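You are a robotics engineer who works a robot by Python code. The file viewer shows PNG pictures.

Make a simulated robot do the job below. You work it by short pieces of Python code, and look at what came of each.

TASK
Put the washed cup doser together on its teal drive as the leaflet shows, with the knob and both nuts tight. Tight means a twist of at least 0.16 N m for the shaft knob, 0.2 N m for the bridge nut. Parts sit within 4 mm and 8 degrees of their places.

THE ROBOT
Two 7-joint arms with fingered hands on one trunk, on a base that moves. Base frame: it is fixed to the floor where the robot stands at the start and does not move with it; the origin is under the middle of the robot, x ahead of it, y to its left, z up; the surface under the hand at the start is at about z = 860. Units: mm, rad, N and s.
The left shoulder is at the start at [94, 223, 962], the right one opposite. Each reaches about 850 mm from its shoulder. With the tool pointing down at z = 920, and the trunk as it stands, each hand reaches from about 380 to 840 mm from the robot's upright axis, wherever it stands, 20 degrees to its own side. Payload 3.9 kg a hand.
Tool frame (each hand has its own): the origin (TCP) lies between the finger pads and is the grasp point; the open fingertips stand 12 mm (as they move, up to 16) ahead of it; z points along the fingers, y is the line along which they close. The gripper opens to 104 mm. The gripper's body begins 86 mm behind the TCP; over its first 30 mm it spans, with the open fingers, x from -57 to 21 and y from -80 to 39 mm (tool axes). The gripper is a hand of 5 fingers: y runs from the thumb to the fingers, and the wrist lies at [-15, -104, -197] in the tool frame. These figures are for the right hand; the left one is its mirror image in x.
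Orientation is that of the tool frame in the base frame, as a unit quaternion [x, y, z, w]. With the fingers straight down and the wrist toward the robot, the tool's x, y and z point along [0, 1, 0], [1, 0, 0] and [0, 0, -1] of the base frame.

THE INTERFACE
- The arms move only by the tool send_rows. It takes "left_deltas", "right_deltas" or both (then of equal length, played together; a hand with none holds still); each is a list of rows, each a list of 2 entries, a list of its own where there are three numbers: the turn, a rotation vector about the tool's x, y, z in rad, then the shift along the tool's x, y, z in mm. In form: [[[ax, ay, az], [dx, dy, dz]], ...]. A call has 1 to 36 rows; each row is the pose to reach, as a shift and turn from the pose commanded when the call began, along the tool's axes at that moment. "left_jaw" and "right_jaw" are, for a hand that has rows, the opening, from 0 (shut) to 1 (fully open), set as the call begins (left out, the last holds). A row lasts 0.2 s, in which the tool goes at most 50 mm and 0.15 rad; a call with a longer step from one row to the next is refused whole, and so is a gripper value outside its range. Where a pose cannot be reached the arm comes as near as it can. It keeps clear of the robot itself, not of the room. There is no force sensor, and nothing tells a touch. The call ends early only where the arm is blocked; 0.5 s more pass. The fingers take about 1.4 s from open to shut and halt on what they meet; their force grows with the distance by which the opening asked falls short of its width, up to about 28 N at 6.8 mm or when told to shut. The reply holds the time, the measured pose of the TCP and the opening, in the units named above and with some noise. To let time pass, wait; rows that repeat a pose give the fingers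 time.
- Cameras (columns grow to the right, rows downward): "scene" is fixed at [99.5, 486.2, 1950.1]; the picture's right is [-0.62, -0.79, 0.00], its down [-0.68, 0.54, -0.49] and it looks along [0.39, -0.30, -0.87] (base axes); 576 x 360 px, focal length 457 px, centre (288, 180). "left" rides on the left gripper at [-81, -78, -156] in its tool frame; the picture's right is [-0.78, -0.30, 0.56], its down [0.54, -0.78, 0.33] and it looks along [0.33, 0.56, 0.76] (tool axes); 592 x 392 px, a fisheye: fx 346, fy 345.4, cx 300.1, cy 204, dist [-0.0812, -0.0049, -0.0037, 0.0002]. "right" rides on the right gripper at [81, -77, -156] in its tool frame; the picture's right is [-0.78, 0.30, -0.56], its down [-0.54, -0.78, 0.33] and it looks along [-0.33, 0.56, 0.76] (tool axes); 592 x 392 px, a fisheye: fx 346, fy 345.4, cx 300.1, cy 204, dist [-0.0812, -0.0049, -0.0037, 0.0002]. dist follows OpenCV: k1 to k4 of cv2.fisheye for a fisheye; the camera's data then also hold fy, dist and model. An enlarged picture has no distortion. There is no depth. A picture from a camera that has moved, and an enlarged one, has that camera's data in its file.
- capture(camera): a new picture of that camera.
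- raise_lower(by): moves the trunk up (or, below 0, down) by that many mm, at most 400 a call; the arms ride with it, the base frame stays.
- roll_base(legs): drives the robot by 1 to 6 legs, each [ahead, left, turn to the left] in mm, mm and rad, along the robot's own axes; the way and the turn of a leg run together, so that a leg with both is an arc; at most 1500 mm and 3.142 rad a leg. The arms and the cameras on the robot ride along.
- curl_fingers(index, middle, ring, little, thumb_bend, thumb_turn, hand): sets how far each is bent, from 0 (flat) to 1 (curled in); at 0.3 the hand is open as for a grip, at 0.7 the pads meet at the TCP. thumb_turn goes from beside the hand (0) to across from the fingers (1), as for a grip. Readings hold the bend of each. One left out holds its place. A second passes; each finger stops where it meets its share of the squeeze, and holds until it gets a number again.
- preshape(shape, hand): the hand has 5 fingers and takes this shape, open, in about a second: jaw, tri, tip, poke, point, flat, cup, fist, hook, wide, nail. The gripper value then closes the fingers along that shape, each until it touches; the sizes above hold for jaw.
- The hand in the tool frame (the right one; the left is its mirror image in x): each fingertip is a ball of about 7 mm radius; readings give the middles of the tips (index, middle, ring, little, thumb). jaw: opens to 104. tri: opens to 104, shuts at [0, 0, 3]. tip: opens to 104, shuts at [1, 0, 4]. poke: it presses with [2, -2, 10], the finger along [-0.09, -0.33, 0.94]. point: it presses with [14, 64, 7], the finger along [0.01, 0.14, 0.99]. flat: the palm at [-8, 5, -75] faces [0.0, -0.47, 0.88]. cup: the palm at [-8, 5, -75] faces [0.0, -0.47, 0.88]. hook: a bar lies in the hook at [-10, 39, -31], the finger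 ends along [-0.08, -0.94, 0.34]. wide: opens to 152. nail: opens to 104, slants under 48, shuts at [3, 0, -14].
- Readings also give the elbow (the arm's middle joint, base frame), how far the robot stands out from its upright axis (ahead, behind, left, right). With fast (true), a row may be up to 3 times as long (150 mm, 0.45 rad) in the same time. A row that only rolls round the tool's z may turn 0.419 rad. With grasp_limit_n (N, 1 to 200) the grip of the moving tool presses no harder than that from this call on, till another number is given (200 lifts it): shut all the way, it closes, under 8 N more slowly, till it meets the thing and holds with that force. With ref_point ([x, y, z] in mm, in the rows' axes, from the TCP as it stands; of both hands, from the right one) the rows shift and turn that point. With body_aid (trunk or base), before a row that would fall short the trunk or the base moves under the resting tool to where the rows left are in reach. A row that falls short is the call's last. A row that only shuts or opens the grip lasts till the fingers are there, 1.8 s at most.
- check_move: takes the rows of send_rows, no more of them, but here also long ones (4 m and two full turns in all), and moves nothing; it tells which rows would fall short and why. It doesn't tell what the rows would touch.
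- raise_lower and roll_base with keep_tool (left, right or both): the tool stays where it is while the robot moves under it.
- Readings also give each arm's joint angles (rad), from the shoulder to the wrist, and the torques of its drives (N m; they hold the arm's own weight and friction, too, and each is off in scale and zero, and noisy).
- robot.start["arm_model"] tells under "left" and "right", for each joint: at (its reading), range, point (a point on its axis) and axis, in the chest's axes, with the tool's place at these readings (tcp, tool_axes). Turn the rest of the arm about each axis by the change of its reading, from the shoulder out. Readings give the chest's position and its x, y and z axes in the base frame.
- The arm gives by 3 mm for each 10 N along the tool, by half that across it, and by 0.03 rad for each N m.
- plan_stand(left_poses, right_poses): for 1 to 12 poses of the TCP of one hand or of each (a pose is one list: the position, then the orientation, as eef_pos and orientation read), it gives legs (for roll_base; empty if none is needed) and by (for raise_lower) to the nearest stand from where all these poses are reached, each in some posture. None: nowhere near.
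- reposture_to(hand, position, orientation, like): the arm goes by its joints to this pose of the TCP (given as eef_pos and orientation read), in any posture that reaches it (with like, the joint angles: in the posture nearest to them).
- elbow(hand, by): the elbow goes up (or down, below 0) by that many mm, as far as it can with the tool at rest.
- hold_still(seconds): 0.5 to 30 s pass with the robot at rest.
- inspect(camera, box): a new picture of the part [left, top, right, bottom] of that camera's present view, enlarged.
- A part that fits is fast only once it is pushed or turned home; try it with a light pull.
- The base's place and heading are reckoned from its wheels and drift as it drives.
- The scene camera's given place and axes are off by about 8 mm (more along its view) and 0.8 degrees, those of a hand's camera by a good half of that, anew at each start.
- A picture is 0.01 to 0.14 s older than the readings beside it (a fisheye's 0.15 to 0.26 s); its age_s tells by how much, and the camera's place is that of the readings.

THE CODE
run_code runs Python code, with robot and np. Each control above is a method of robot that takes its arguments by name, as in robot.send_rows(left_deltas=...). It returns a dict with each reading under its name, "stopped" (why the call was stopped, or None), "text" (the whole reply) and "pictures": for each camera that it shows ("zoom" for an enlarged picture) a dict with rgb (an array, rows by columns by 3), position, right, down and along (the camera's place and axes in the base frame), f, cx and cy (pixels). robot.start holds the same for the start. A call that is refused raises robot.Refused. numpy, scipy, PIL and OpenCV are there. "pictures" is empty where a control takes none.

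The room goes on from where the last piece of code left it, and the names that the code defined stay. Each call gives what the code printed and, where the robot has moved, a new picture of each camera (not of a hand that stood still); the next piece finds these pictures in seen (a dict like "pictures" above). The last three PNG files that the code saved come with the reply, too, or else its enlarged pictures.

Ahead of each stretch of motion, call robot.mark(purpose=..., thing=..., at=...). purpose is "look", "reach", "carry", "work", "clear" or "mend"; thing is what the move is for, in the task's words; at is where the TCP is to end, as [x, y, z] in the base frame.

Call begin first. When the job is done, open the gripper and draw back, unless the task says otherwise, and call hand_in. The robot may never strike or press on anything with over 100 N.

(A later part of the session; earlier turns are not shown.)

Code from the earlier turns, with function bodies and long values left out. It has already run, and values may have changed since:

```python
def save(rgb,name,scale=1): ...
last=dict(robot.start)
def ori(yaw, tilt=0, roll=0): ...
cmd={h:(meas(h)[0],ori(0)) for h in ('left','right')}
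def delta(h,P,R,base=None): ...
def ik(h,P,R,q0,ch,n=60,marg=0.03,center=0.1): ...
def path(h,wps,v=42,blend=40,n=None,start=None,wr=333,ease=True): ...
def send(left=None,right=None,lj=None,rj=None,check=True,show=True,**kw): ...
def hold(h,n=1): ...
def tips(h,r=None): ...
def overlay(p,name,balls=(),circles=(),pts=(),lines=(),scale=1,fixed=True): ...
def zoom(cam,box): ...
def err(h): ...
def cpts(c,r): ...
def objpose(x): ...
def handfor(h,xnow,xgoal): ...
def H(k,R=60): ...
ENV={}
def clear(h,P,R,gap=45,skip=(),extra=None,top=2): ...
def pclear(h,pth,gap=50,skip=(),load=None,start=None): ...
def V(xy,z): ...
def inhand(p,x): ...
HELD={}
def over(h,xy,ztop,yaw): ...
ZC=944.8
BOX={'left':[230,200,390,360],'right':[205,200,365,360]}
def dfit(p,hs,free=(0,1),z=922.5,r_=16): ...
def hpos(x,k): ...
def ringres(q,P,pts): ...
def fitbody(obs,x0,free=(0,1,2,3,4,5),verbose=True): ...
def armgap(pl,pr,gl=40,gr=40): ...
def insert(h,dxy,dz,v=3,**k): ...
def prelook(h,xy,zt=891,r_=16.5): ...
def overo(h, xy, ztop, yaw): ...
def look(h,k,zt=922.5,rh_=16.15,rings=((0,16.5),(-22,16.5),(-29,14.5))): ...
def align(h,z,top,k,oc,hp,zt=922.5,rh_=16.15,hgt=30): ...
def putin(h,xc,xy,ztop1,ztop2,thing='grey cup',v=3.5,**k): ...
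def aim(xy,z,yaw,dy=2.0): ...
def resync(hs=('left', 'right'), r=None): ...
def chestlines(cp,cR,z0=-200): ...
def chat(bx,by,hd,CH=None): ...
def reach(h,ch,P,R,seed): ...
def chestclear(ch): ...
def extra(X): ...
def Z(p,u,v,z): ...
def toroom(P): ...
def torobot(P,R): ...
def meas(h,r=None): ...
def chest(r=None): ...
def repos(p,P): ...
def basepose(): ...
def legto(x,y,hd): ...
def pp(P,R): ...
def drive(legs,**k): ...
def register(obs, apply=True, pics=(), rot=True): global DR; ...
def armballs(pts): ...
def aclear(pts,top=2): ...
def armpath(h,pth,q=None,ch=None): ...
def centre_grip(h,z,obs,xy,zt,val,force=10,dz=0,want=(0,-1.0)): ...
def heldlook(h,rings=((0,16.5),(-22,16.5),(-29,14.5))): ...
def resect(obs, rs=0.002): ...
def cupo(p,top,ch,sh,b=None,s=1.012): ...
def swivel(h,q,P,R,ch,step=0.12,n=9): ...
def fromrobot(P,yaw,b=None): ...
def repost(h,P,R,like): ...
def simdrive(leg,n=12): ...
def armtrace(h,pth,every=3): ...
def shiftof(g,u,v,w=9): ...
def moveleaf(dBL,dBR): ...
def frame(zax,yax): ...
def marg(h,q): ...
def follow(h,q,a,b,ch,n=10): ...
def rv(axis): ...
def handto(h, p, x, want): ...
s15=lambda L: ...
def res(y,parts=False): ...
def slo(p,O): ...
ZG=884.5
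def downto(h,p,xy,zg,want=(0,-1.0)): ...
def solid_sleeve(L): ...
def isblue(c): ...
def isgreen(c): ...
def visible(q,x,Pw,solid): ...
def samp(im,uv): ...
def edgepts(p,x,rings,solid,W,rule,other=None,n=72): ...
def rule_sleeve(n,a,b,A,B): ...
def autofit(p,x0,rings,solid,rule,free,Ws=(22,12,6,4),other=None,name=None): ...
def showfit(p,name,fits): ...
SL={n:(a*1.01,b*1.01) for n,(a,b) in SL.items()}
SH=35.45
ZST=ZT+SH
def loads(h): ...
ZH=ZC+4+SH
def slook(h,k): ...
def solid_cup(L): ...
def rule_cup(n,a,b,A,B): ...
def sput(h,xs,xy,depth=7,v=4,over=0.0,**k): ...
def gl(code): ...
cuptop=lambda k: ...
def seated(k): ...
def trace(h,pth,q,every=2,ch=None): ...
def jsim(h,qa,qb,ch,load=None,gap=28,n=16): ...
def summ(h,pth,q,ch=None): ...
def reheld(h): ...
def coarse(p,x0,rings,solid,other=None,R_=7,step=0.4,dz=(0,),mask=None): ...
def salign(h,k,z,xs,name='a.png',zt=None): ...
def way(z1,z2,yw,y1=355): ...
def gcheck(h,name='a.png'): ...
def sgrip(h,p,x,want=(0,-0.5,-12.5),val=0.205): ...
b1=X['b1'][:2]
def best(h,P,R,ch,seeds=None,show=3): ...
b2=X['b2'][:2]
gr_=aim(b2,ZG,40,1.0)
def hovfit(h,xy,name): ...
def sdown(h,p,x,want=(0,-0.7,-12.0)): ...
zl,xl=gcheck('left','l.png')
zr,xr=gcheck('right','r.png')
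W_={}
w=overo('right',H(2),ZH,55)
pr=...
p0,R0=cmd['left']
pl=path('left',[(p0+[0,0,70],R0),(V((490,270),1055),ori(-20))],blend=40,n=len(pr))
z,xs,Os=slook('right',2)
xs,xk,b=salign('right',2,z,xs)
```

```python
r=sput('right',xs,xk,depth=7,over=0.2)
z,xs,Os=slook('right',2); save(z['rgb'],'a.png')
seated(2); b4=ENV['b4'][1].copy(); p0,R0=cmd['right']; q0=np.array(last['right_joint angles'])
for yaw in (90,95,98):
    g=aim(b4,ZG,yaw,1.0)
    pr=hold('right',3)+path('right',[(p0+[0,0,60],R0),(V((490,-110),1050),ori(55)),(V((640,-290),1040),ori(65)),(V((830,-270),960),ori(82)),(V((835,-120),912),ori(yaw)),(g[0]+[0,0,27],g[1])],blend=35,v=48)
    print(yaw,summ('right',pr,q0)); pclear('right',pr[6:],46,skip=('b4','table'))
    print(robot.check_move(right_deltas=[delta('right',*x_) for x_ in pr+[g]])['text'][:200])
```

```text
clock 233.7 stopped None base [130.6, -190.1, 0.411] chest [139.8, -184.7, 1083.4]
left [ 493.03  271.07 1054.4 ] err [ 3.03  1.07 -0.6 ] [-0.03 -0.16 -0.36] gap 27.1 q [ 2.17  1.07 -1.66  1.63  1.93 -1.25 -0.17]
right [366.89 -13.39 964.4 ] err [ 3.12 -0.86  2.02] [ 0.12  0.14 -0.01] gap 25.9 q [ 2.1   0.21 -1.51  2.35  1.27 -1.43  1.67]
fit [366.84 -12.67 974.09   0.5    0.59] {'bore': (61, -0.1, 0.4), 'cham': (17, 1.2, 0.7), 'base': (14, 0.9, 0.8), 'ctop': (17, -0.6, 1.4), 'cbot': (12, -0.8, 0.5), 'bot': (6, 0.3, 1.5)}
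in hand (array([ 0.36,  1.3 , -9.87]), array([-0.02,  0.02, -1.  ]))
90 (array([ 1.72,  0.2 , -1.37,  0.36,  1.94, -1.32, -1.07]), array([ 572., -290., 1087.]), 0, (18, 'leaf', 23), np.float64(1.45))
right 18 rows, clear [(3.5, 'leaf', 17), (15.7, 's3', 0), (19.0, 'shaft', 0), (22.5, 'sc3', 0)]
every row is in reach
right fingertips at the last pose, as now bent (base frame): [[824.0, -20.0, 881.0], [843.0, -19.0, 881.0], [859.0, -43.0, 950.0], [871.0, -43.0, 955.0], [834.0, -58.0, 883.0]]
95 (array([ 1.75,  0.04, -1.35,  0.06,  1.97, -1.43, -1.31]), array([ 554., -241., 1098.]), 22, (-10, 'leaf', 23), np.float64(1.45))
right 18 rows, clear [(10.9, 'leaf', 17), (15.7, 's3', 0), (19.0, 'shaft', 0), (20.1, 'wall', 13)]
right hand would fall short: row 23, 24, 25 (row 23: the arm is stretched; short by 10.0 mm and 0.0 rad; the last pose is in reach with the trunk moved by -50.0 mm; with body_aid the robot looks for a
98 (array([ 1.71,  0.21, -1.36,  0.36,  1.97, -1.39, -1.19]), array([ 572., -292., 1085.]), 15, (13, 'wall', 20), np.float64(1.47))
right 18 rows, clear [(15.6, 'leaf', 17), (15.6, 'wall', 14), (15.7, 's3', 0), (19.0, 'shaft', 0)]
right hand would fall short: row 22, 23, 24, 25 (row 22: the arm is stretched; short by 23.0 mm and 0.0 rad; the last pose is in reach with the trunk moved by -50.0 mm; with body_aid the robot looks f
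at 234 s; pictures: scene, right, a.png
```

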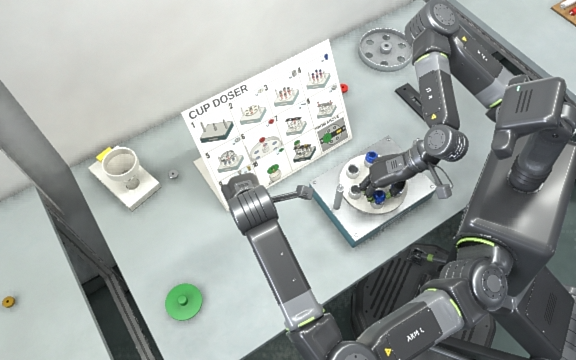

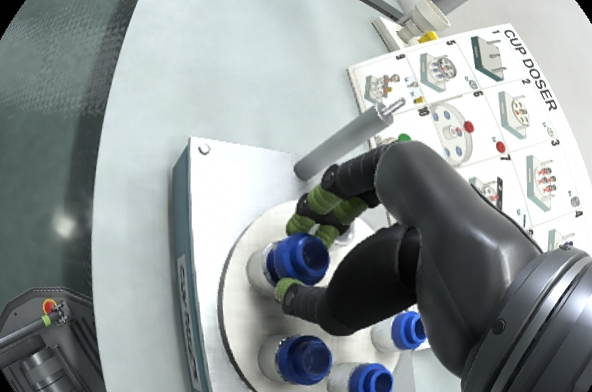

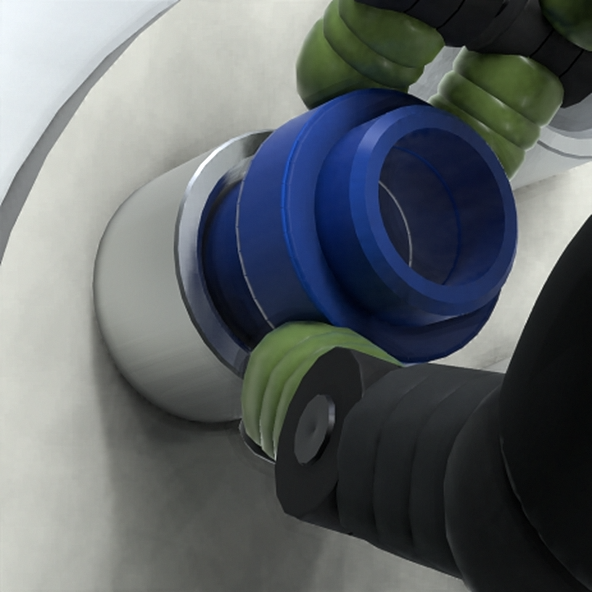

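```python
ch=chest()
for tl in (0,5,8,12):
  for yaw in (86,90,94,98):
    for rl in (0,-4,4):
        R=ori(yaw,tl,rl); P=V(b4,ZG)
        q,e,pts=ik('right',P+[0,0,26],R,[1.7,0.4,-1.3,0.8,1.8,-1.3,-0.9],ch,n=40,center=0)
        c=clear('right',P+[0,0,26],R,45,skip=('b4','table'),top=1)
        if e<1 and c[0][0]>6: print(tl,yaw,rl,q.round(2),aclear(pts,1),c,clear('right',P,R,45,skip=('b4','table'),top=1))
```

```text
0 86 4 [ 1.73  0.1  -1.27  0.13  1.87 -1.38 -1.09] [(9, 'leaf')] [(6.3, 'leaf')] [(19.0, 'leaf')]
0 98 -4 [ 1.7   0.19 -1.26  0.34  1.86 -1.36 -1.23] [(17, 'leaf')] [(9.7, 'leaf')] [(22.4, 'leaf')]
5 86 4 [ 1.67  0.25 -1.23  0.41  1.9  -1.3  -1.  ] [(35, 'wall')] [(10.4, 'leaf')] [(23.1, 'leaf')]
5 90 0 [ 1.66  0.29 -1.23  0.5   1.88 -1.28 -1.04] [(38, 'leaf')] [(9.7, 'leaf')] [(22.2, 'leaf')]
5 94 0 [ 1.68  0.2  -1.22  0.3   1.91 -1.36 -1.2 ] [(32, 'leaf')] [(17.6, 'leaf')] [(29.9, 'leaf')]
5 94 -4 [ 1.65  0.32 -1.23  0.57  1.87 -1.26 -1.09] [(38, 'leaf')] [(11.4, 'leaf')] [(23.4, 'leaf')]
5 98 -4 [ 1.66  0.26 -1.22  0.43  1.9  -1.33 -1.22] [(36, 'leaf')] [(20.3, 'leaf')] [(30.5, 'foot')]
8 86 0 [ 1.62  0.37 -1.22  0.67  1.87 -1.18 -0.92] [(48, 'wall')] [(6.7, 'leaf')] [(19.0, 'leaf')]
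8 86 4 [ 1.64  0.3  -1.21  0.49  1.92 -1.27 -0.99] [(34, 'wall')] [(14.5, 'leaf')] [(26.9, 'leaf')]
8 90 0 [ 1.63  0.32 -1.21  0.55  1.91 -1.25 -1.04] [(39, 'wall')] [(15.4, 'leaf')] [(27.3, 'leaf')]
8 90 -4 [ 1.61  0.39 -1.22  0.72  1.86 -1.17 -0.98] [(46, 'leaf')] [(9.0, 'leaf')] [(20.5, 'leaf')]
8 90 4 [ 1.68  0.19 -1.19  0.25  1.95 -1.36 -1.17] [(25, 'wall')] [(22.7, 'leaf')] [(27.5, 'wall')]
8 94 0 [ 1.66  0.25 -1.2   0.38  1.93 -1.33 -1.19] [(30, 'wall')] [(24.3, 'leaf')] [(32.2, 'wall')]
8 94 -4 [ 1.62  0.35 -1.21  0.61  1.9  -1.23 -1.1 ] [(44, 'wall')] [(18.4, 'leaf')] [(29.7, 'leaf')]
8 98 -4 [ 1.64  0.29 -1.19  0.47  1.92 -1.31 -1.23] [(35, 'wall')] [(27.9, 'leaf')] [(31.3, 'foot')]
12 86 0 [ 1.58  0.41 -1.19  0.72  1.9  -1.14 -0.94] [(48, 'wall')] [(15.1, 'leaf')] [(26.3, 'leaf')]
12 86 -4 [ 1.57  0.46 -1.21  0.85  1.86 -1.06 -0.89] [(53, 'leaf')] [(8.5, 'leaf')] [(19.2, 'leaf')]
12 86 4 [ 1.6   0.35 -1.17  0.56  1.95 -1.22 -1.  ] [(34, 'wall')] [(22.5, 'leaf')] [(34.0, 'leaf')]
12 90 0 [ 1.6   0.36 -1.17  0.61  1.94 -1.21 -1.06] [(38, 'wall')] [(24.7, 'leaf')] [(35.7, 'leaf')]
12 90 -4 [ 1.57  0.43 -1.19  0.76  1.9  -1.13 -1.  ] [(52, 'wall')] [(18.6, 'leaf')] [(29.1, 'leaf')]
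12 90 4 [ 1.63  0.27 -1.16  0.38  1.98 -1.32 -1.14] [(24, 'wall')] [(26.4, 'wall')] [(26.4, 'wall')]
12 94 0 [ 1.62  0.3  -1.16  0.45  1.97 -1.3  -1.19] [(28, 'wall')] [(30.3, 'wall')] [(30.3, 'wall')]
12 94 -4 [ 1.59  0.38 -1.17  0.65  1.93 -1.2  -1.12] [(42, 'wall')] [(28.6, 'leaf')] [(34.0, 'foot')]
12 98 -4 [ 1.61  0.32 -1.16  0.52  1.96 -1.28 -1.24] [(32, 'wall')] [(34.1, 'wall')] [(32.4, 'foot')]
at 234 s; pictures: none, as the robot has not moved
```

```python
R4=ori(91,7); p0,R0=cmd['right']
pr=hold('right',3)+path('right',[(p0+[0,0,60],R0),(V((490,-110),1050),ori(55)),(V((640,-290),1040),ori(65)),(V((820,-275),960),ori(82,4)),(V((828,-125),912),R4)],blend=35,v=48)
reheld('left'); w=overo('left',H(1),ZH,-35)
pl=hold('left',9)+path('left',[(V((485,120),1058),ori(-30)),(V((440,25),1045),ori(-35)),(w[0]+[0,0,25],w[1]),w],blend=30,v=34)
print(summ('right',pr,q0),summ('left',pl,last['left_joint angles'])); pclear('right',pr,44,skip=('b4','table','c2','s2','sc2')); pclear('left',pl,28,skip=('table','c1'),load=loads('left')); armgap(pl,pr)
print(clear('left',w[0]-[0,0,10],w[1],44,skip=('c1',),top=3))
```

```text
fit [ 494.09  271.47 1066.47    0.31    0.85] {'bore': (72, -0.0, 0.3), 'cham': (23, 0.3, 2.0), 'base': (25, 1.1, 0.8), 'ctop': (23, -0.8, 1.2), 'cbot': (13, -1.4, 0.9), 'bot': (26, 0.2, 0.4)}
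left (array([  1.07,   1.06, -12.25]), array([-0.  ,  0.01, -1.  ]))
(array([ 1.64,  0.54, -1.32,  0.73,  2.04, -1.28, -1.08]), array([ 582., -400., 1067.]), 0, (26, 'wall', 21), np.float64(1.45)) (array([ 2.17,  0.89, -1.72,  2.36,  1.61, -0.93,  0.54]), array([ 169.,  336., 1176.]), 0, (111, 'studL', 21), np.float64(1.24))
right 22 rows, clear [(14.9, 'c1', 0), (16.6, 'sc3', 0), (18.3, 's3', 0), (27.8, 'wall', 21)]
left 22 rows, clear [(9.8, 'studL', 17), (20.5, 'postL', 17), (23.8, 'disc', 21), (27.0, 'shaft', 21)]
hands apart (208, 4) 22
[(14.0, 'c0'), (16.5, 'studL'), (16.7, 'postL')]
at 234 s; pictures: 565_zoom.png
```

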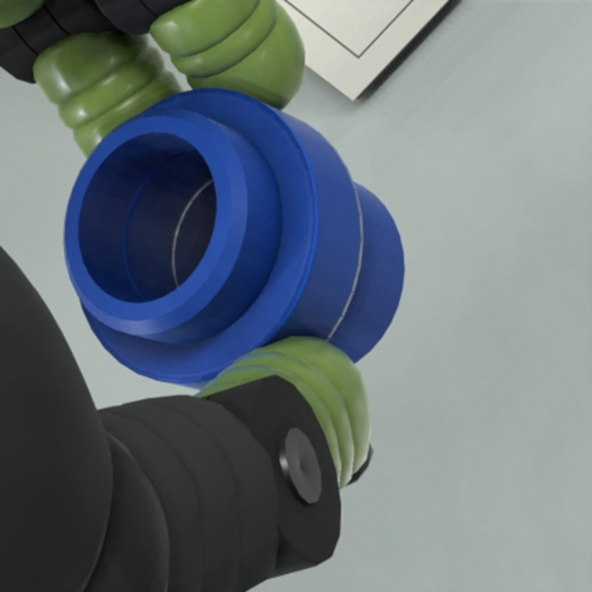

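```python
pl=hold('left',8)+path('left',[(V((495,110),1062),ori(-30)),(V((435,10),1056),ori(-35)),(w[0]+[0,0,25],w[1]),w],blend=25,v=34)
c=pclear('left',pl,28,skip=('table','c1'),load=loads('left')); armgap(pl,pr); assert c>14
robot.mark(purpose='carry',thing='blue sleeves',at=w[0].tolist())
r=send(left=pl,right=pr,rj=0.44)
z,xs,Os=slook('left',1); xs,xk,b=salign('left',1,z,xs)
zr=zoom('right',[200,90,340,230]); x4,O=autofit(zr,[*b4,ZST,0,0,0],SL,solid_sleeve,rule_sleeve,(0,1),Ws=(30,15,6,4)); showfit(zr,'b.png',[(x4,O,SL,(0,255,255))])
```

```text
left 21 rows, clear [(17.8, 'studL', 20), (23.6, 'postL', 20), (23.8, 'disc', 20), (27.0, 'shaft', 20)]
hands apart (208, 4) 22
clock 240.4 stopped None base [130.6, -190.1, 0.411] chest [141.7, -185.4, 1081.1]
left [420.05  12.59 970.6 ] err [ 1.19  0.78 -1.39] [ 0.05  0.07 -0.29] gap 27.4 q [ 2.17  0.89 -1.7   2.36  1.62 -0.94  0.53]
right [ 828.91 -124.09  914.3 ] err [0.91 0.91 2.3 ] [-0.  -0.2 -0.2] gap 45.9 q [ 1.64  0.55 -1.29  0.75  2.   -1.28 -1.06]
fit [420.63  13.36 982.35  -0.2    0.32] {'bore': (72, -0.1, 0.2), 'cham': (20, 0.6, 0.8), 'base': (22, 0.8, 0.6), 'ctop': (26, -0.4, 1.3), 'cbot': (8, -1.7, 1.5), 'bot': (20, 0.1, 0.3)}
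in hand (array([  1.67,   0.75, -12.58]), array([ 0.01,  0.01, -1.  ]))
fit [420.64  13.37 982.33  -0.22   0.32] {'bore': (72, -0.1, 0.2), 'cham': (20, 0.6, 0.8), 'base': (22, 0.8, 0.6), 'ctop': (26, -0.4, 1.3), 'cbot': (8, -1.7, 1.5), 'bot': (20, 0.1, 0.3)}
coarse [2.52 0.6  0.2  0.  ]
fit [420.73  12.5  944.8    0.     0.  ] {'out': (26, 0.6, 1.1), 'ch': (20, -1.7, 1.4), 'sh': (36, 0.2, 0.7)}
bottom [420.45  13.23 946.88] cup [420.73  12.5 ] corr [ 0.28 -0.73] gap 2.1 | cup by size [420.69  12.49 944.88] corr [ 0.25 -0.74]
fit [823.95 -44.55 896.45   0.     0.  ] {'bore': (45, -0.1, 0.3), 'cham': (21, 1.5, 0.8), 'base': (26, 0.7, 0.2), 'ctop': (16, 0.2, 1.0), 'cbot': (12, -0.9, 0.7), 'bot': (35, 0.2, 0.6)}
at 240 s; pictures: scene, right, left, a.png, b.png
```

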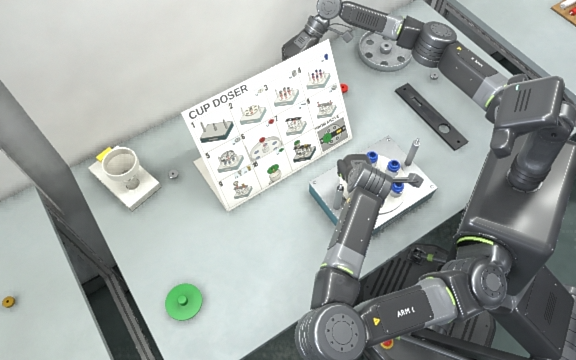

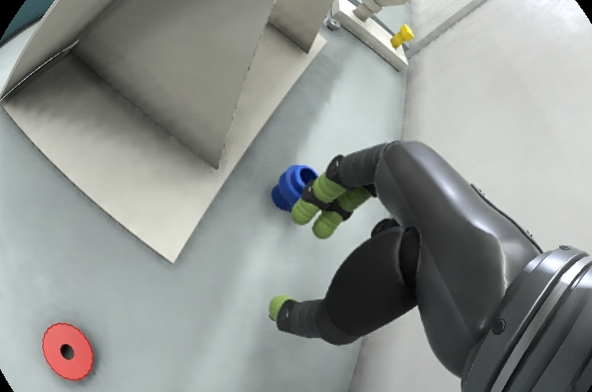

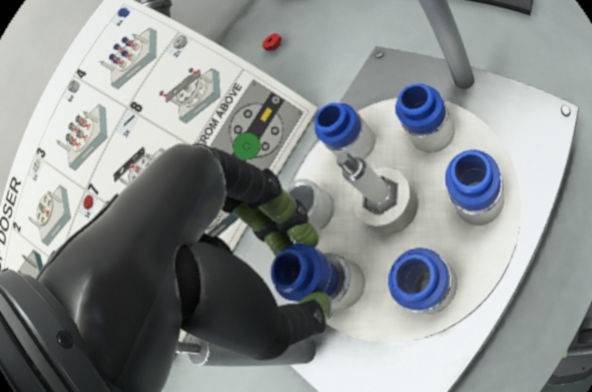

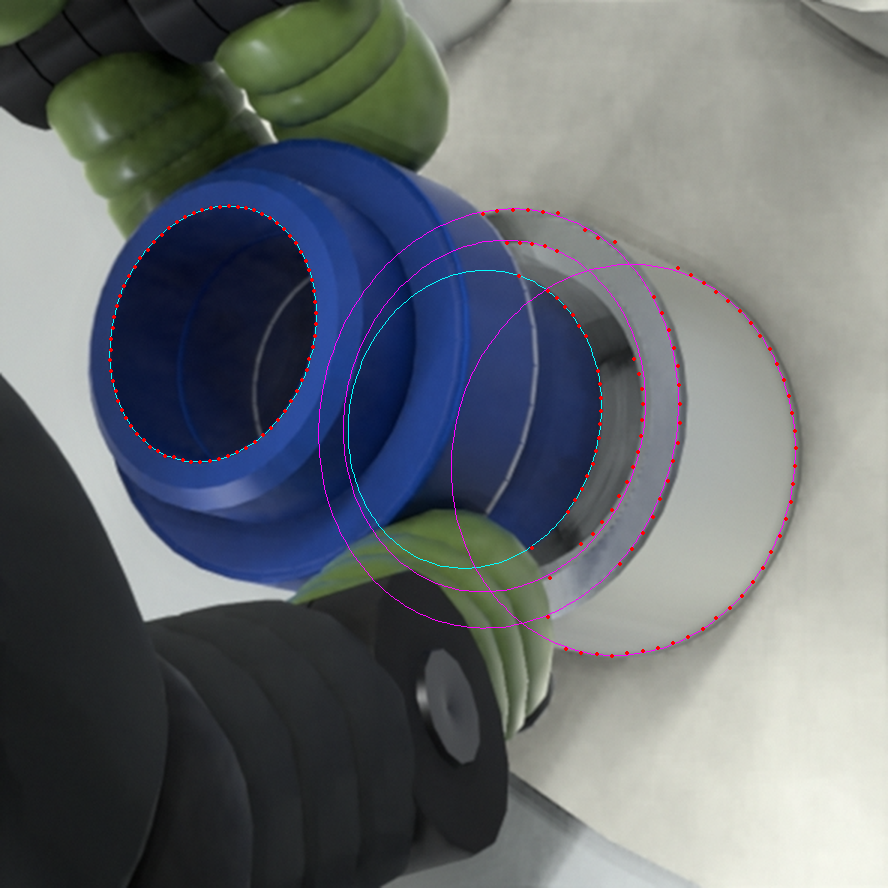

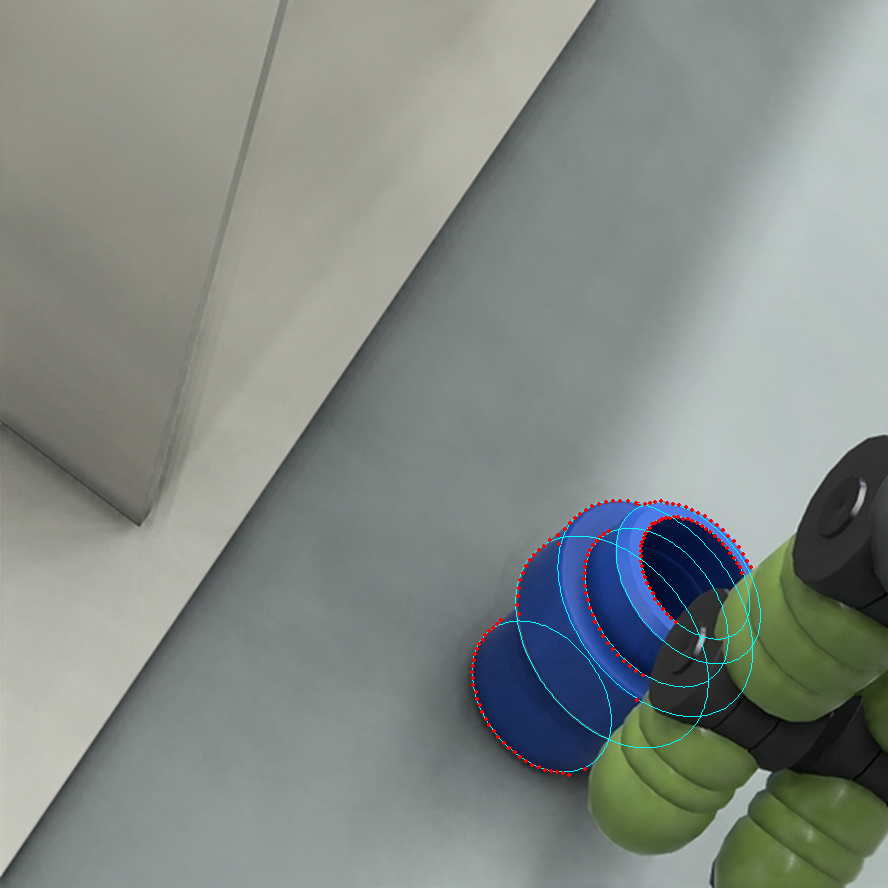

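```python
e=zr['tcp']-cmd['right'][0]; print(e)
G=V(x4,884.7)+[0,0.6,0]-e*[0.7,0.7,0.4]
pr=path('right',[(G+[0,-2,25],R4),(G,R4)],blend=7,v=20)
pclear('right',pr,46,skip=('table',)); print(summ('right',pr,last['right_joint angles']))
w1=handfor('left',xs,[*(b[:2]+[0.1,-0.9]),ZC+SH+2,0,0,0]); w2=(w1[0]-[0,0,8.5],w1[1])
pl=[w1]+path('left',[w2],v=3,start=w1,ease=False)
robot.mark(purpose='carry',thing='blue sleeves',at=w2[0].tolist())
r=send(left=pl,right=pr)
z,xs,Os=slook('left',1); save(z['rgb'],'b.png')
zr,x4=gcheck('right')
```

```text
[0.59 0.51 2.96]
right 8 rows, clear [(5.5, 'b4', 7), (18.9, 'leaf', 4), (28.1, 'wall', 0), (33.4, 'foot', 7)]
(array([ 1.63,  0.31, -1.31,  0.53,  1.99, -1.22, -1.09]), array([ 581., -327., 1055.]), 0, (27, 'wall', 0), np.float64(1.28))
clock 242.2 stopped None base [130.6, -190.1, 0.411] chest [141.8, -185.1, 1081.1]
left [419.15  12.79 962.8 ] err [ 0.33  1.99 -0.59] [ 0.14  0.03 -0.28] gap 26.2 q [ 2.15  0.89 -1.71  2.37  1.58 -0.93  0.55]
right [828.   -44.88 883.5 ] err [ 4.46 -0.58 -0.01] [-0.12 -0.09 -0.08] gap 45.9 q [ 1.62  0.31 -1.26  0.51  1.95 -1.23 -1.1 ]
fit [420.01  13.78 974.08  -2.28  -0.56] {'bore': (72, -0.1, 0.3), 'cham': (21, 0.5, 1.2), 'base': (25, 0.9, 0.6), 'ctop': (23, -0.7, 1.1), 'cbot': (4, -2.5, 0.3)}
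in hand (array([  1.87,   0.08, -12.15]), array([ 0.03, -0.02, -1.  ]))
fit [824.96 -46.31 892.65   0.     0.  ] {'bore': (72, 0.3, 0.5), 'cham': (30, 1.3, 0.6), 'base': (29, 1.2, 0.6), 'ctop': (30, -0.5, 0.8), 'cbot': (20, -1.1, 1.3), 'bot': (36, -0.2, 0.8)}
in hand [ 2.13  0.56 -8.31]
at 242 s; pictures: scene, right, left, b.png, a.png
```

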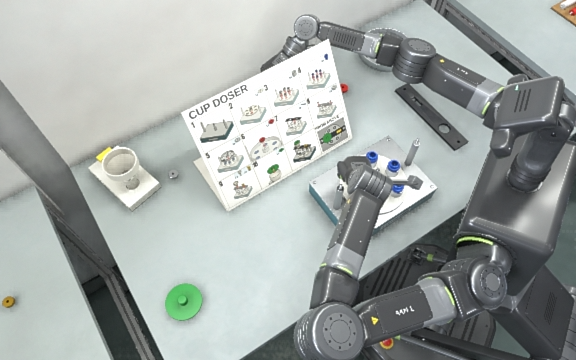

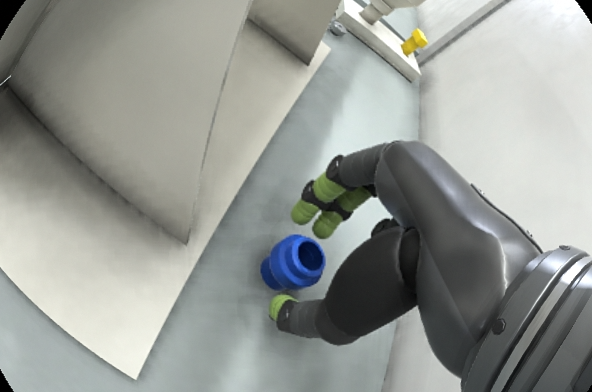

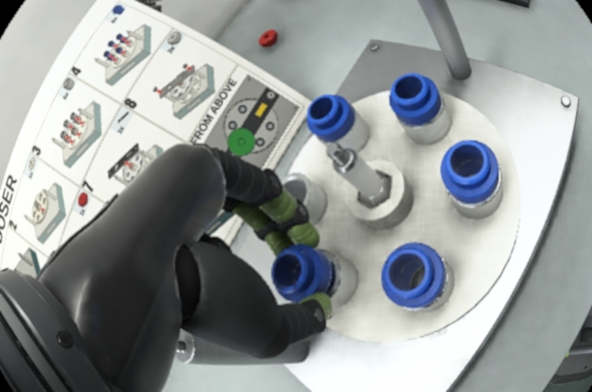

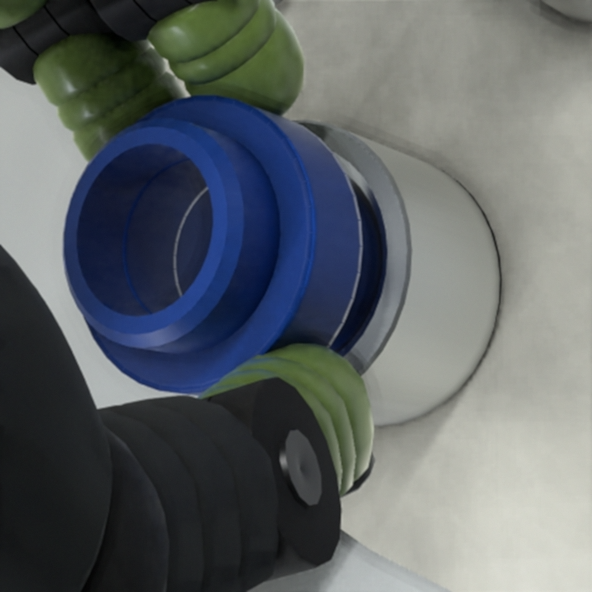

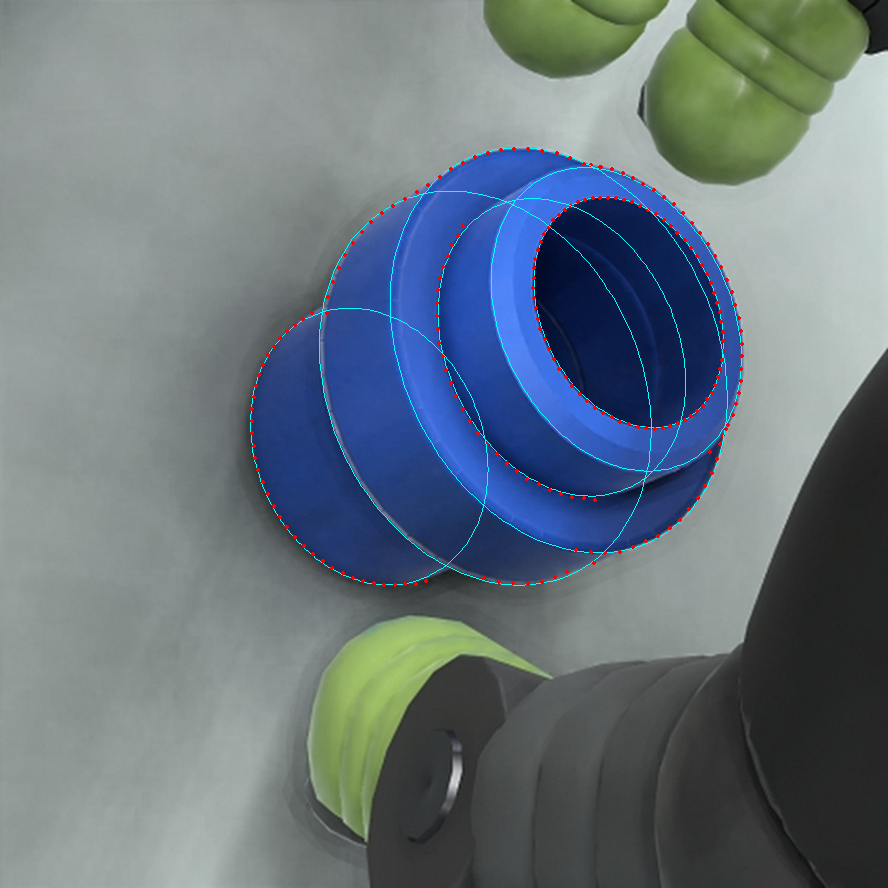

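```python
seated(1)
d=zr['Rt'].apply(inhand(zr,x4)[0]-[0,1.0,-12.0]); print(d)
wr_=(cmd['right'][0]+d,cmd['right'][1]); p0,R0=cmd['left']
pl=hold('left',3)+path('left',[(p0+[2,-2,70],R0),(V((490,30),1068),ori(-45)),(V((515,200),1068),ori(-65))],blend=25,v=42)
pclear('left',pl,44,skip=('s1','sc1','c1')); print(summ('left',pl,last['left_joint angles']))
robot.mark(purpose='reach',thing='blue sleeve',at=wr_[0].tolist())
r=send(left=pl,right=[wr_],lj=0.43,rj=0.205,grasp_limit_n=14)
print(r['right_fingertips']); HELD['right']=(np.array([0,1,-12.5]),np.array([0,0.12,-1.])); zr=reheld('right'); save(zr['rgb'],'a.png')
```

```text
[-2.12 -0.01 -3.73]
left 13 rows, clear [(14.5, 'c0', 0), (17.5, 'studL', 0), (18.5, 'postL', 0), (27.1, 'shaft', 3)]
(array([ 2.03,  0.81, -1.48,  1.34,  2.24, -1.53, -0.88]), array([ 203.,  329., 1155.]), 0, (104, 'studL', 0), np.float64(1.53))
clock 245.9 stopped None base [130.6, -190.1, 0.411] chest [142.1, -184.7, 1080.3]
left [ 518.24  201.72 1068.  ] err [3.24 1.72 0.  ] [ 0.14 -0.09 -0.14] gap 44.3 q [ 2.02  0.8  -1.46  1.34  2.23 -1.54 -0.87]
right [825.9  -44.66 880.8 ] err [ 4.48 -0.34  1.01] [-0.12 -0.2  -0.2 ] gap 23.6 q [ 1.62  0.33 -1.31  0.56  1.99 -1.21 -1.08]
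[[8.8, 17.1, 4.3], [-9.0, 18.3, 4.1], [-24.7, -3.7, -65.3], [-37.8, -6.0, -70.7], [-0.2, -21.2, 2.0]]
fit [824.72 -44.47 897.56  -7.32  -2.56] {'bore': (72, -0.3, 0.3), 'cham': (22, 1.3, 0.6), 'base': (28, 0.4, 0.7), 'ctop': (14, -0.4, 1.7), 'cbot': (13, -1.6, 1.0), 'bot': (21, 0.3, 0.7)}
right (array([  1.24,   3.03, -16.38]), array([ 0.04,  0.25, -0.97]))
at 246 s; pictures: scene, right, left, a.png
```

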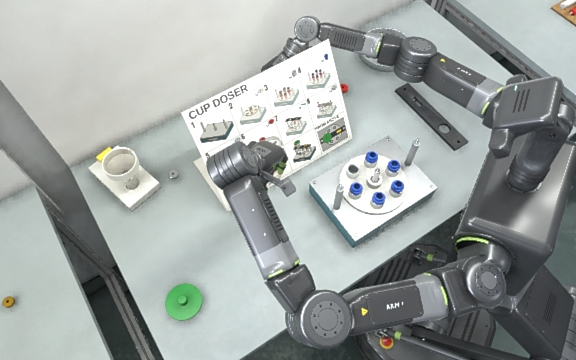

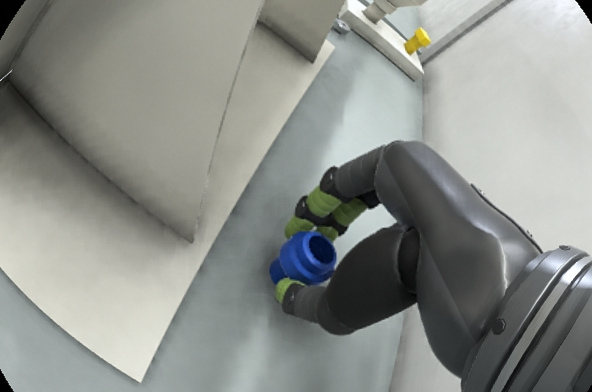

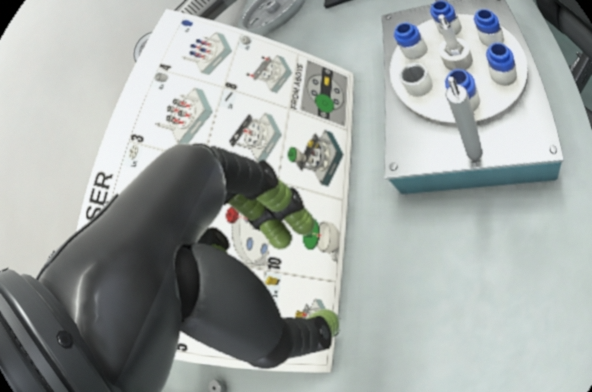

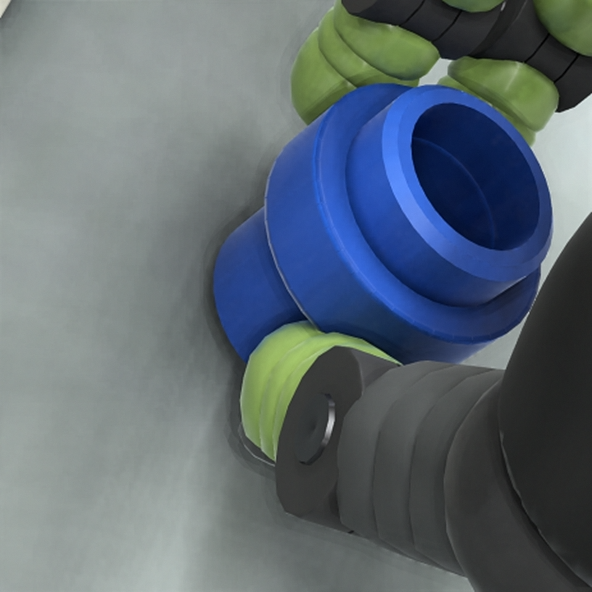

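```python
del ENV['b4']
def loads(h): return np.array([[*(HELD[h][0]-HELD[h][1]*d),r_] for d,r_ in ((13,16),(25,13))])
p0,R0=cmd['right']
for yaw in (45,60,75):
    w=overo('right',H(0),ZH,yaw); print(yaw,clear('right',w[0]-[0,0,8],w[1],44,skip=('c0',),top=3))
w=overo('right',H(0),ZH,60)
pr=path('right',[(p0+[0,-3,14],R0),(V((826,-130),905),R0),(V((815,-275),965),ori(82,7)),(V((640,-285),1040),ori(65,10)),(V((505,-75),1040),ori(60,13)),(w[0]+[0,0,30],w[1]),w],blend=[6,35,35,35,35,25],v=46)
pclear('right',pr,26,skip=('table','c0'),load=loads('right')); print(summ('right',pr,last['right_joint angles'])); armgap(hold('left'),pr)
```

```text
45 [(7.1, 'shaft'), (11.7, 'hub'), (16.3, 'sc5')]
60 [(9.0, 's5'), (9.0, 'sc5'), (13.4, 'c5')]
75 [(3.1, 's5'), (4.5, 'sc5'), (10.0, 'c5')]
right 20 rows, clear [(18.6, 's5', 19), (19.6, 'sc5', 19), (20.6, 'shaft', 19), (23.8, 'leaf', 0)]
(array([ 1.83,  0.58, -1.45,  2.38,  0.94, -1.27,  1.29]), array([ 581., -415., 1112.]), 0, (30, 'wall', 2), np.float64(1.31))
hands apart (156, 17) 20
at 246 s; pictures: none, as the robot has not moved
```

```python
w=overo('right',H(0),ZH+5,55)
pr=path('right',[(p0+[0,-3,14],R0),(V((826,-130),905),R0),(V((815,-275),965),ori(82,7)),(V((640,-285),1040),ori(65,10)),(V((505,-75),1040),ori(56,13)),(w[0]+[0,0,25],w[1]),w],blend=[6,35,35,35,35,25],v=44)
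robot.mark(purpose='carry',thing='blue sleeve',at=w[0].tolist())
r=send(right=pr); print(r['right_fingertips'])
z,xs,Os=slook('right',0); xs,xk,b=salign('right',0,z,xs)
```

```text
clock 251.3 stopped None base [130.6, -190.1, 0.411] chest [141.5, -184.3, 1081.4]
left [ 517.84  202.02 1067.7 ] err [ 2.84  2.02 -0.3 ] [ 0.02 -0.11 -0.14] gap 44.3 q [ 2.03  0.8  -1.47  1.33  2.24 -1.54 -0.88]
right [473.51 -21.85 973.4 ] err [ 2.99 -0.31  0.81] [ 0.19  0.03 -0.16] gap 24.8 q [ 1.85  0.56 -1.45  2.39  0.94 -1.35  1.39]
[[8.2, 17.6, 3.2], [-7.5, 18.4, 4.1], [-26.0, -4.1, -64.4], [-36.6, -5.9, -70.4], [-0.5, -20.9, 2.8]]
fit [472.28 -24.28 990.83   1.71   1.14] {'bore': (68, -0.3, 0.5), 'cham': (18, 1.4, 1.1), 'base': (16, 0.4, 0.5), 'ctop': (10, 0.0, 1.7), 'cbot': (11, -1.5, 0.6), 'bot': (22, 0.5, 0.8)}
in hand (array([  0.15,   2.5 , -16.56]), array([ 0.01,  0.23, -0.97]))
fit [472.28 -24.28 990.83   1.71   1.15] {'bore': (68, -0.3, 0.5), 'cham': (18, 1.3, 1.1), 'base': (16, 0.4, 0.6), 'ctop': (10, 0.0, 1.7), 'cbot': (11, -1.5, 0.6), 'bot': (22, 0.5, 0.7)}
coarse [ 2.98  0.6  -0.2   0.  ]
fit [470.29 -22.33 944.8    0.     0.  ] {'out': (45, 0.7, 1.7), 'ch': (39, -0.5, 1.1), 'sh': (31, -0.5, 1.9)}
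bottom [471.56 -23.22 955.4 ] cup [470.29 -22.33] corr [-1.27  0.89] gap 10.6 | cup by size [470.28 -22.33 944.82] corr [-1.28  0.89]
at 251 s; pictures: scene, right, a.png
```

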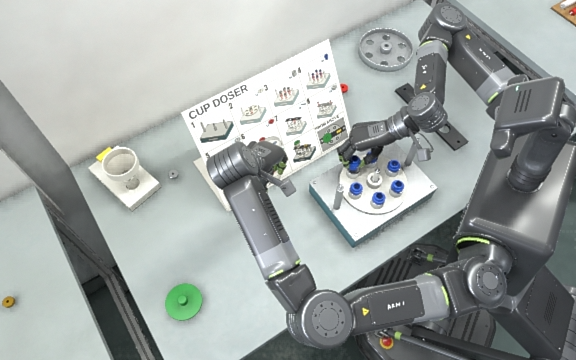

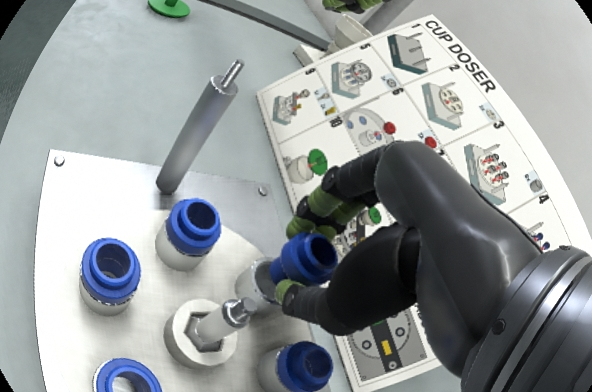

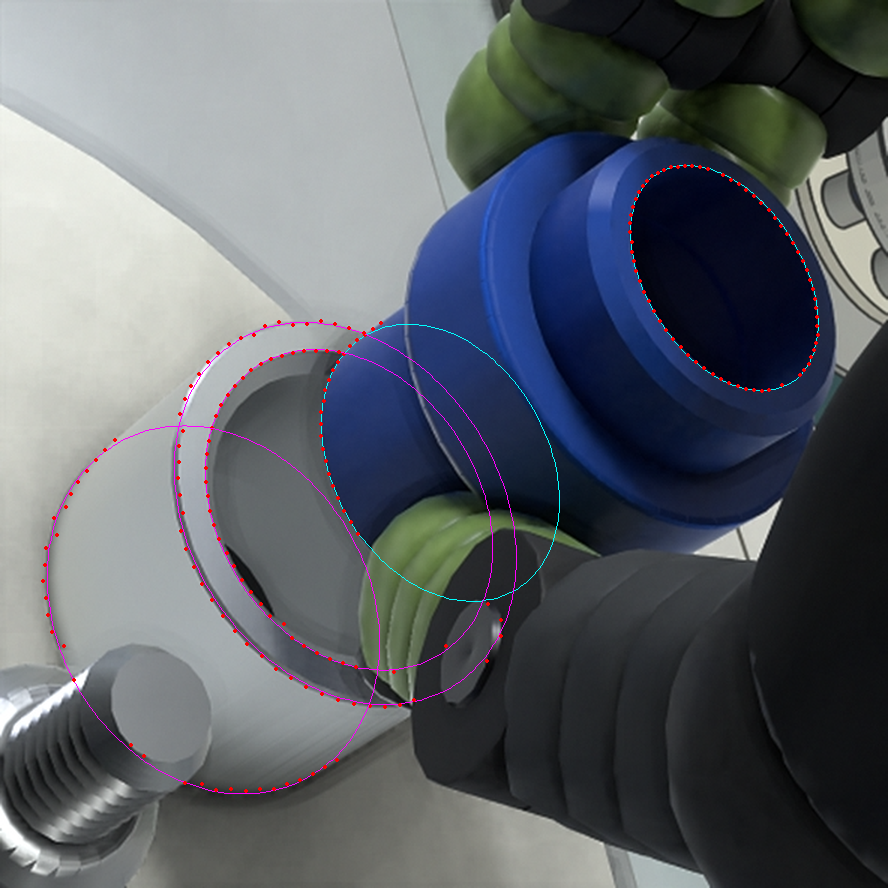

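```python
r=sput('right',xs,xk,depth=4.8,over=0.3)
z,xs,Os=slook('right',0); save(z['rgb'],'a.png')
```

```text
clock 252.3 stopped None base [130.6, -190.2, 0.411] chest [140.5, -185.5, 1082.1]
left [ 517.03  200.73 1068.7 ] err [2.03 0.73 0.7 ] [ 0.05 -0.22 -0.14] gap 44.3 q [ 2.03  0.8  -1.47  1.33  2.24 -1.54 -0.88]
right [470.02 -20.21 960.6 ] err [ 1.37 -0.25  3.49] [ 0.23  0.13 -0.08] gap 24.4 q [ 1.84  0.53 -1.48  2.4   0.9  -1.38  1.4 ]
fit [466.92 -21.48 978.49  -1.57  -6.49] {'bore': (61, -0.2, 0.3), 'cham': (8, 1.2, 0.3), 'base': (14, 1.0, 0.9), 'ctop': (8, 0.2, 1.6), 'cbot': (11, -1.1, 1.0), 'bot': (5, 0.5, 0.6)}
in hand (array([  2.13,   2.55, -17.71]), array([ 0.12,  0.2 , -0.97]))
at 252 s; pictures: scene, right, a.png
```

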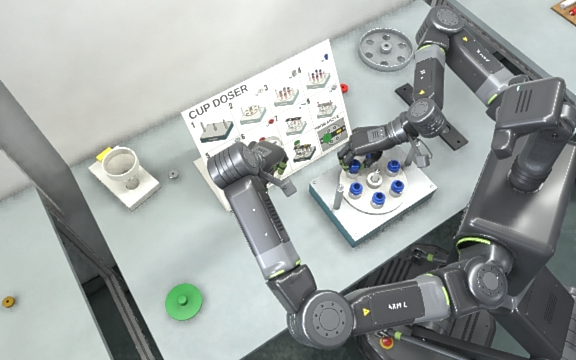

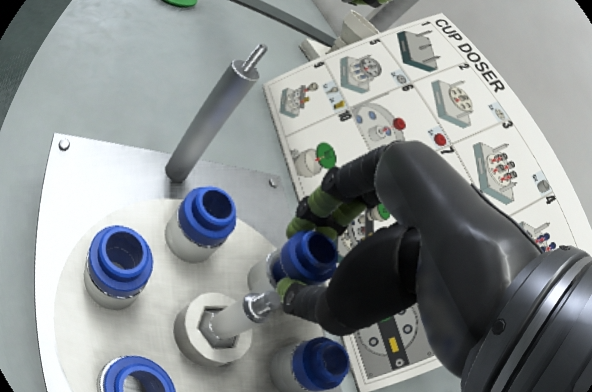

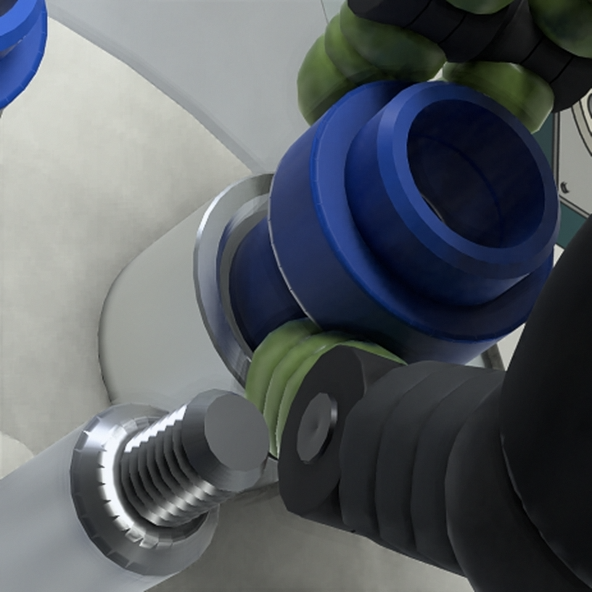

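```python
p0,R0=cmd['right']; w=(p0+[3.3,-0.8,0.5],R0)
robot.mark(purpose='carry',thing='blue sleeve',at=w[0].tolist())
r=send(right=[w]*2)
z,xs,Os=slook('right',0); save(z['rgb'],'a.png')
```

```text
clock 253.2 stopped None base [130.6, -190.2, 0.411] chest [140.5, -185.5, 1081.9]
left [ 517.43  200.82 1068.2 ] err [2.43 0.82 0.2 ] [ 0.02 -0.11 -0.14] gap 44.3 q [ 2.03  0.8  -1.47  1.33  2.24 -1.54 -0.88]
right [473.1  -22.45 960.9 ] err [ 1.14 -1.68  3.29] [ 0.09  0.43 -0.17] gap 22.4 q [ 1.84  0.54 -1.48  2.39  0.91 -1.37  1.39]
fit [457.7  -29.36 991.98   2.87  10.06] {'bore': (16, 0.1, 0.7), 'base': (13, -0.1, 1.5)}
in hand (array([  8.45,  -6.9 , -32.9 ]), array([-0.16,  0.29, -0.94]))
at 253 s; pictures: scene, a.png
```

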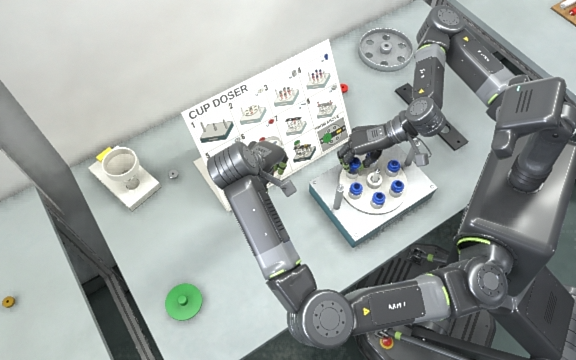

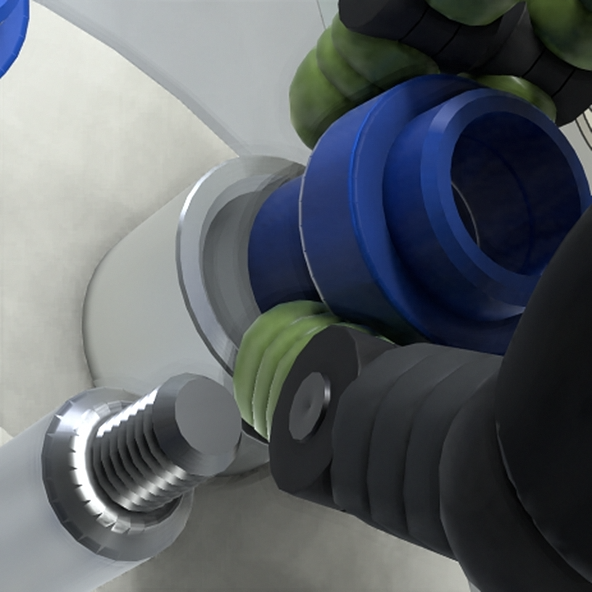

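```python
z=zoom('right',[240,205,360,325]); save(z['rgb'],'b.png',scale=1.5); print(last['right_fingertips'],tips('right')[[0,1,4]])
zl=zoom('left',[370,30,470,130]); save(zl['rgb'],'c.png',scale=1.5)
```

```text
[[8.2, 14.0, 2.9], [-8.7, 15.0, 3.1], [-24.8, -5.6, -63.9], [-36.7, -5.3, -69.3], [1.8, -19.1, 2.0]] [[474.56  -6.04 961.42]
 [489.   -14.87 961.23]
 [461.19 -36.23 954.57]]
at 253 s; pictures: b.png, c.png
```

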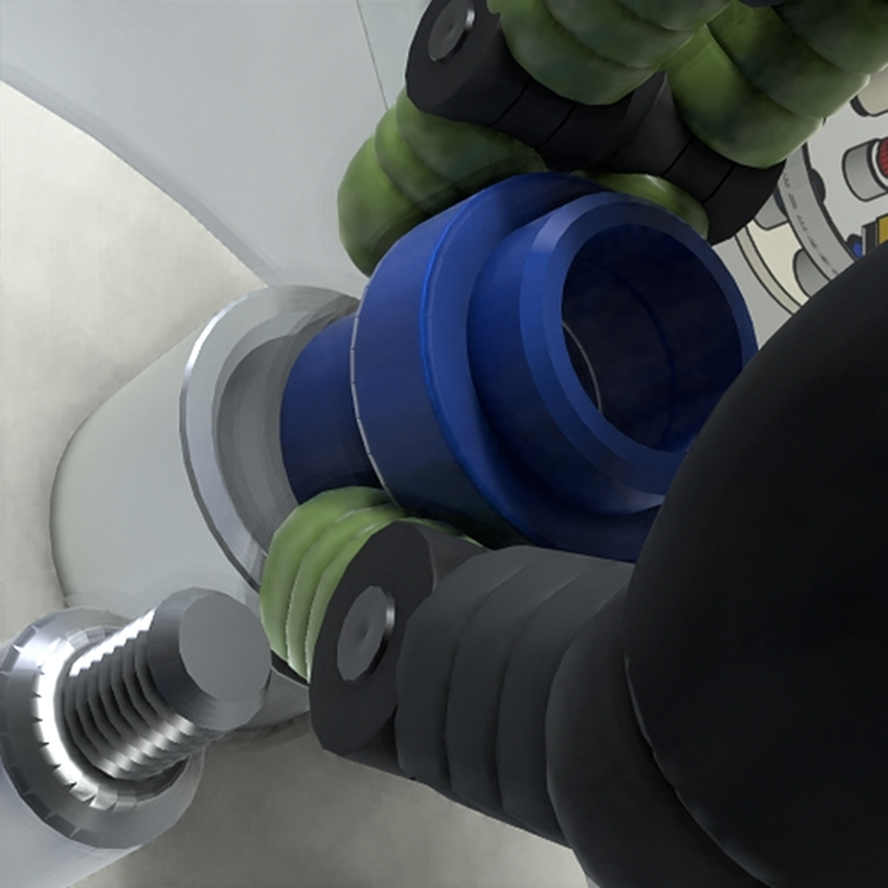

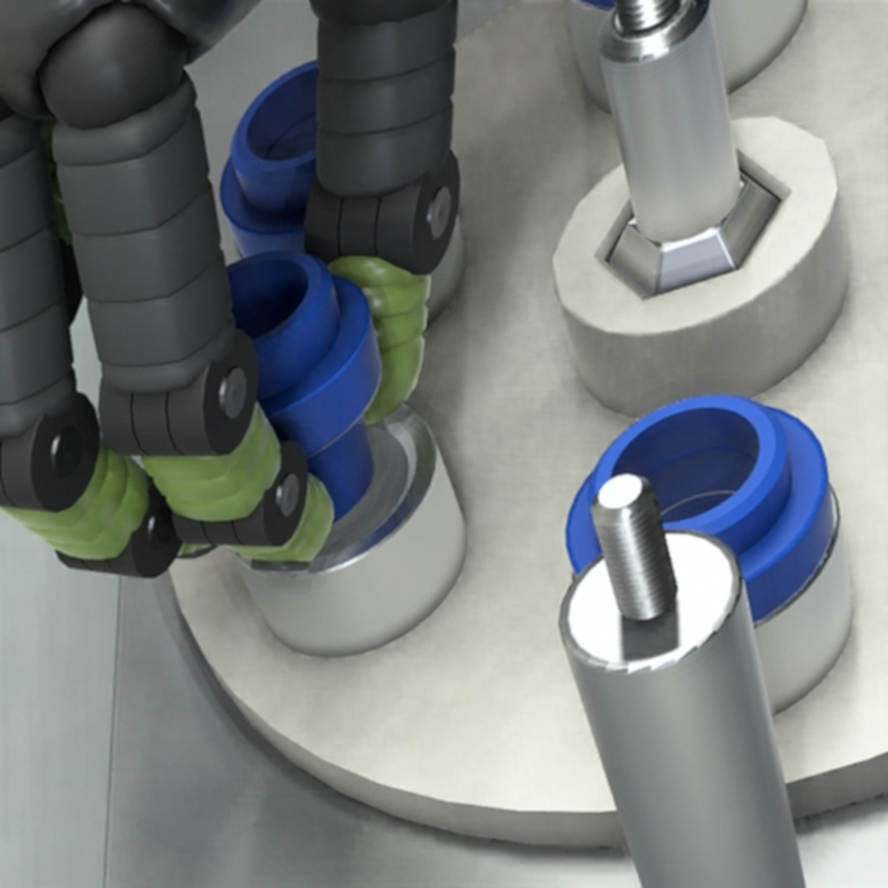

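```python
O=dict(bore=s15([(561,300),(575,250),(620,224),(680,245),(725,300),(744,365),(570,360),(600,415),(650,447)]),ctop=s15([(420,350),(433,260),(478,195),(545,172),(433,420),(478,500)]),cbot=s15([(352,350),(365,285),(362,430),(385,490)]),bot=s15([(280,425),(290,370),(315,338),(295,495)]),base=s15([(468,330),(480,270),(485,400),(540,480)]))
xs,_=fitbody(slo(z,O),[472,-22,985,0,0,0],free=range(5))
xs,xk,b=salign('right',0,z,xs); print(inhand(z,xs))
P0_,R_=objpose(xs); overlay(zl,'c.png',lines=[P0_+R_.apply(cpts((0,0,a),r_)) for a,r_ in (SL['bore'],SL['ctop'],SL['cbot'],SL['bot'])],circles=[(V(xk,ZC),16.5)],scale=1.5)
```

```text
fit [471.31 -26.38 982.5    8.75  -5.28   0.  ] res [[0, 2, 1, -1, -1, 2, 0, 1, 0], [1, -1, -1, 0, 3, 4], [-1, 0, -2, 0], [0, 1, 0, 0], [-1, 1, -4, -4]]
fit [470.54 -26.6  983.22   8.92  -5.43] {'bore': (47, -0.3, 0.3), 'cham': (9, 0.7, 0.7), 'base': (14, 0.5, 0.8), 'cbot': (3, -2.0, 0.0), 'bot': (20, 0.1, 0.2)}
coarse [2.47 1.8  1.4  0.  ]
fit [471.57 -20.66 944.8    0.     0.  ] {'out': (33, 0.5, 1.6), 'ch': (32, -0.9, 1.2), 'sh': (33, -0.3, 1.8)}
bottom [473.88 -21.11 948.35] cup [471.57 -20.66] corr [-2.31  0.45] gap 3.6 | cup by size [471.9  -20.52 944.36] corr [-1.98  0.59]
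(array([ -0.61,   0.43, -22.25]), array([ 0.  ,  0.05, -1.  ]))
at 253 s; pictures: a.png, c.png
```

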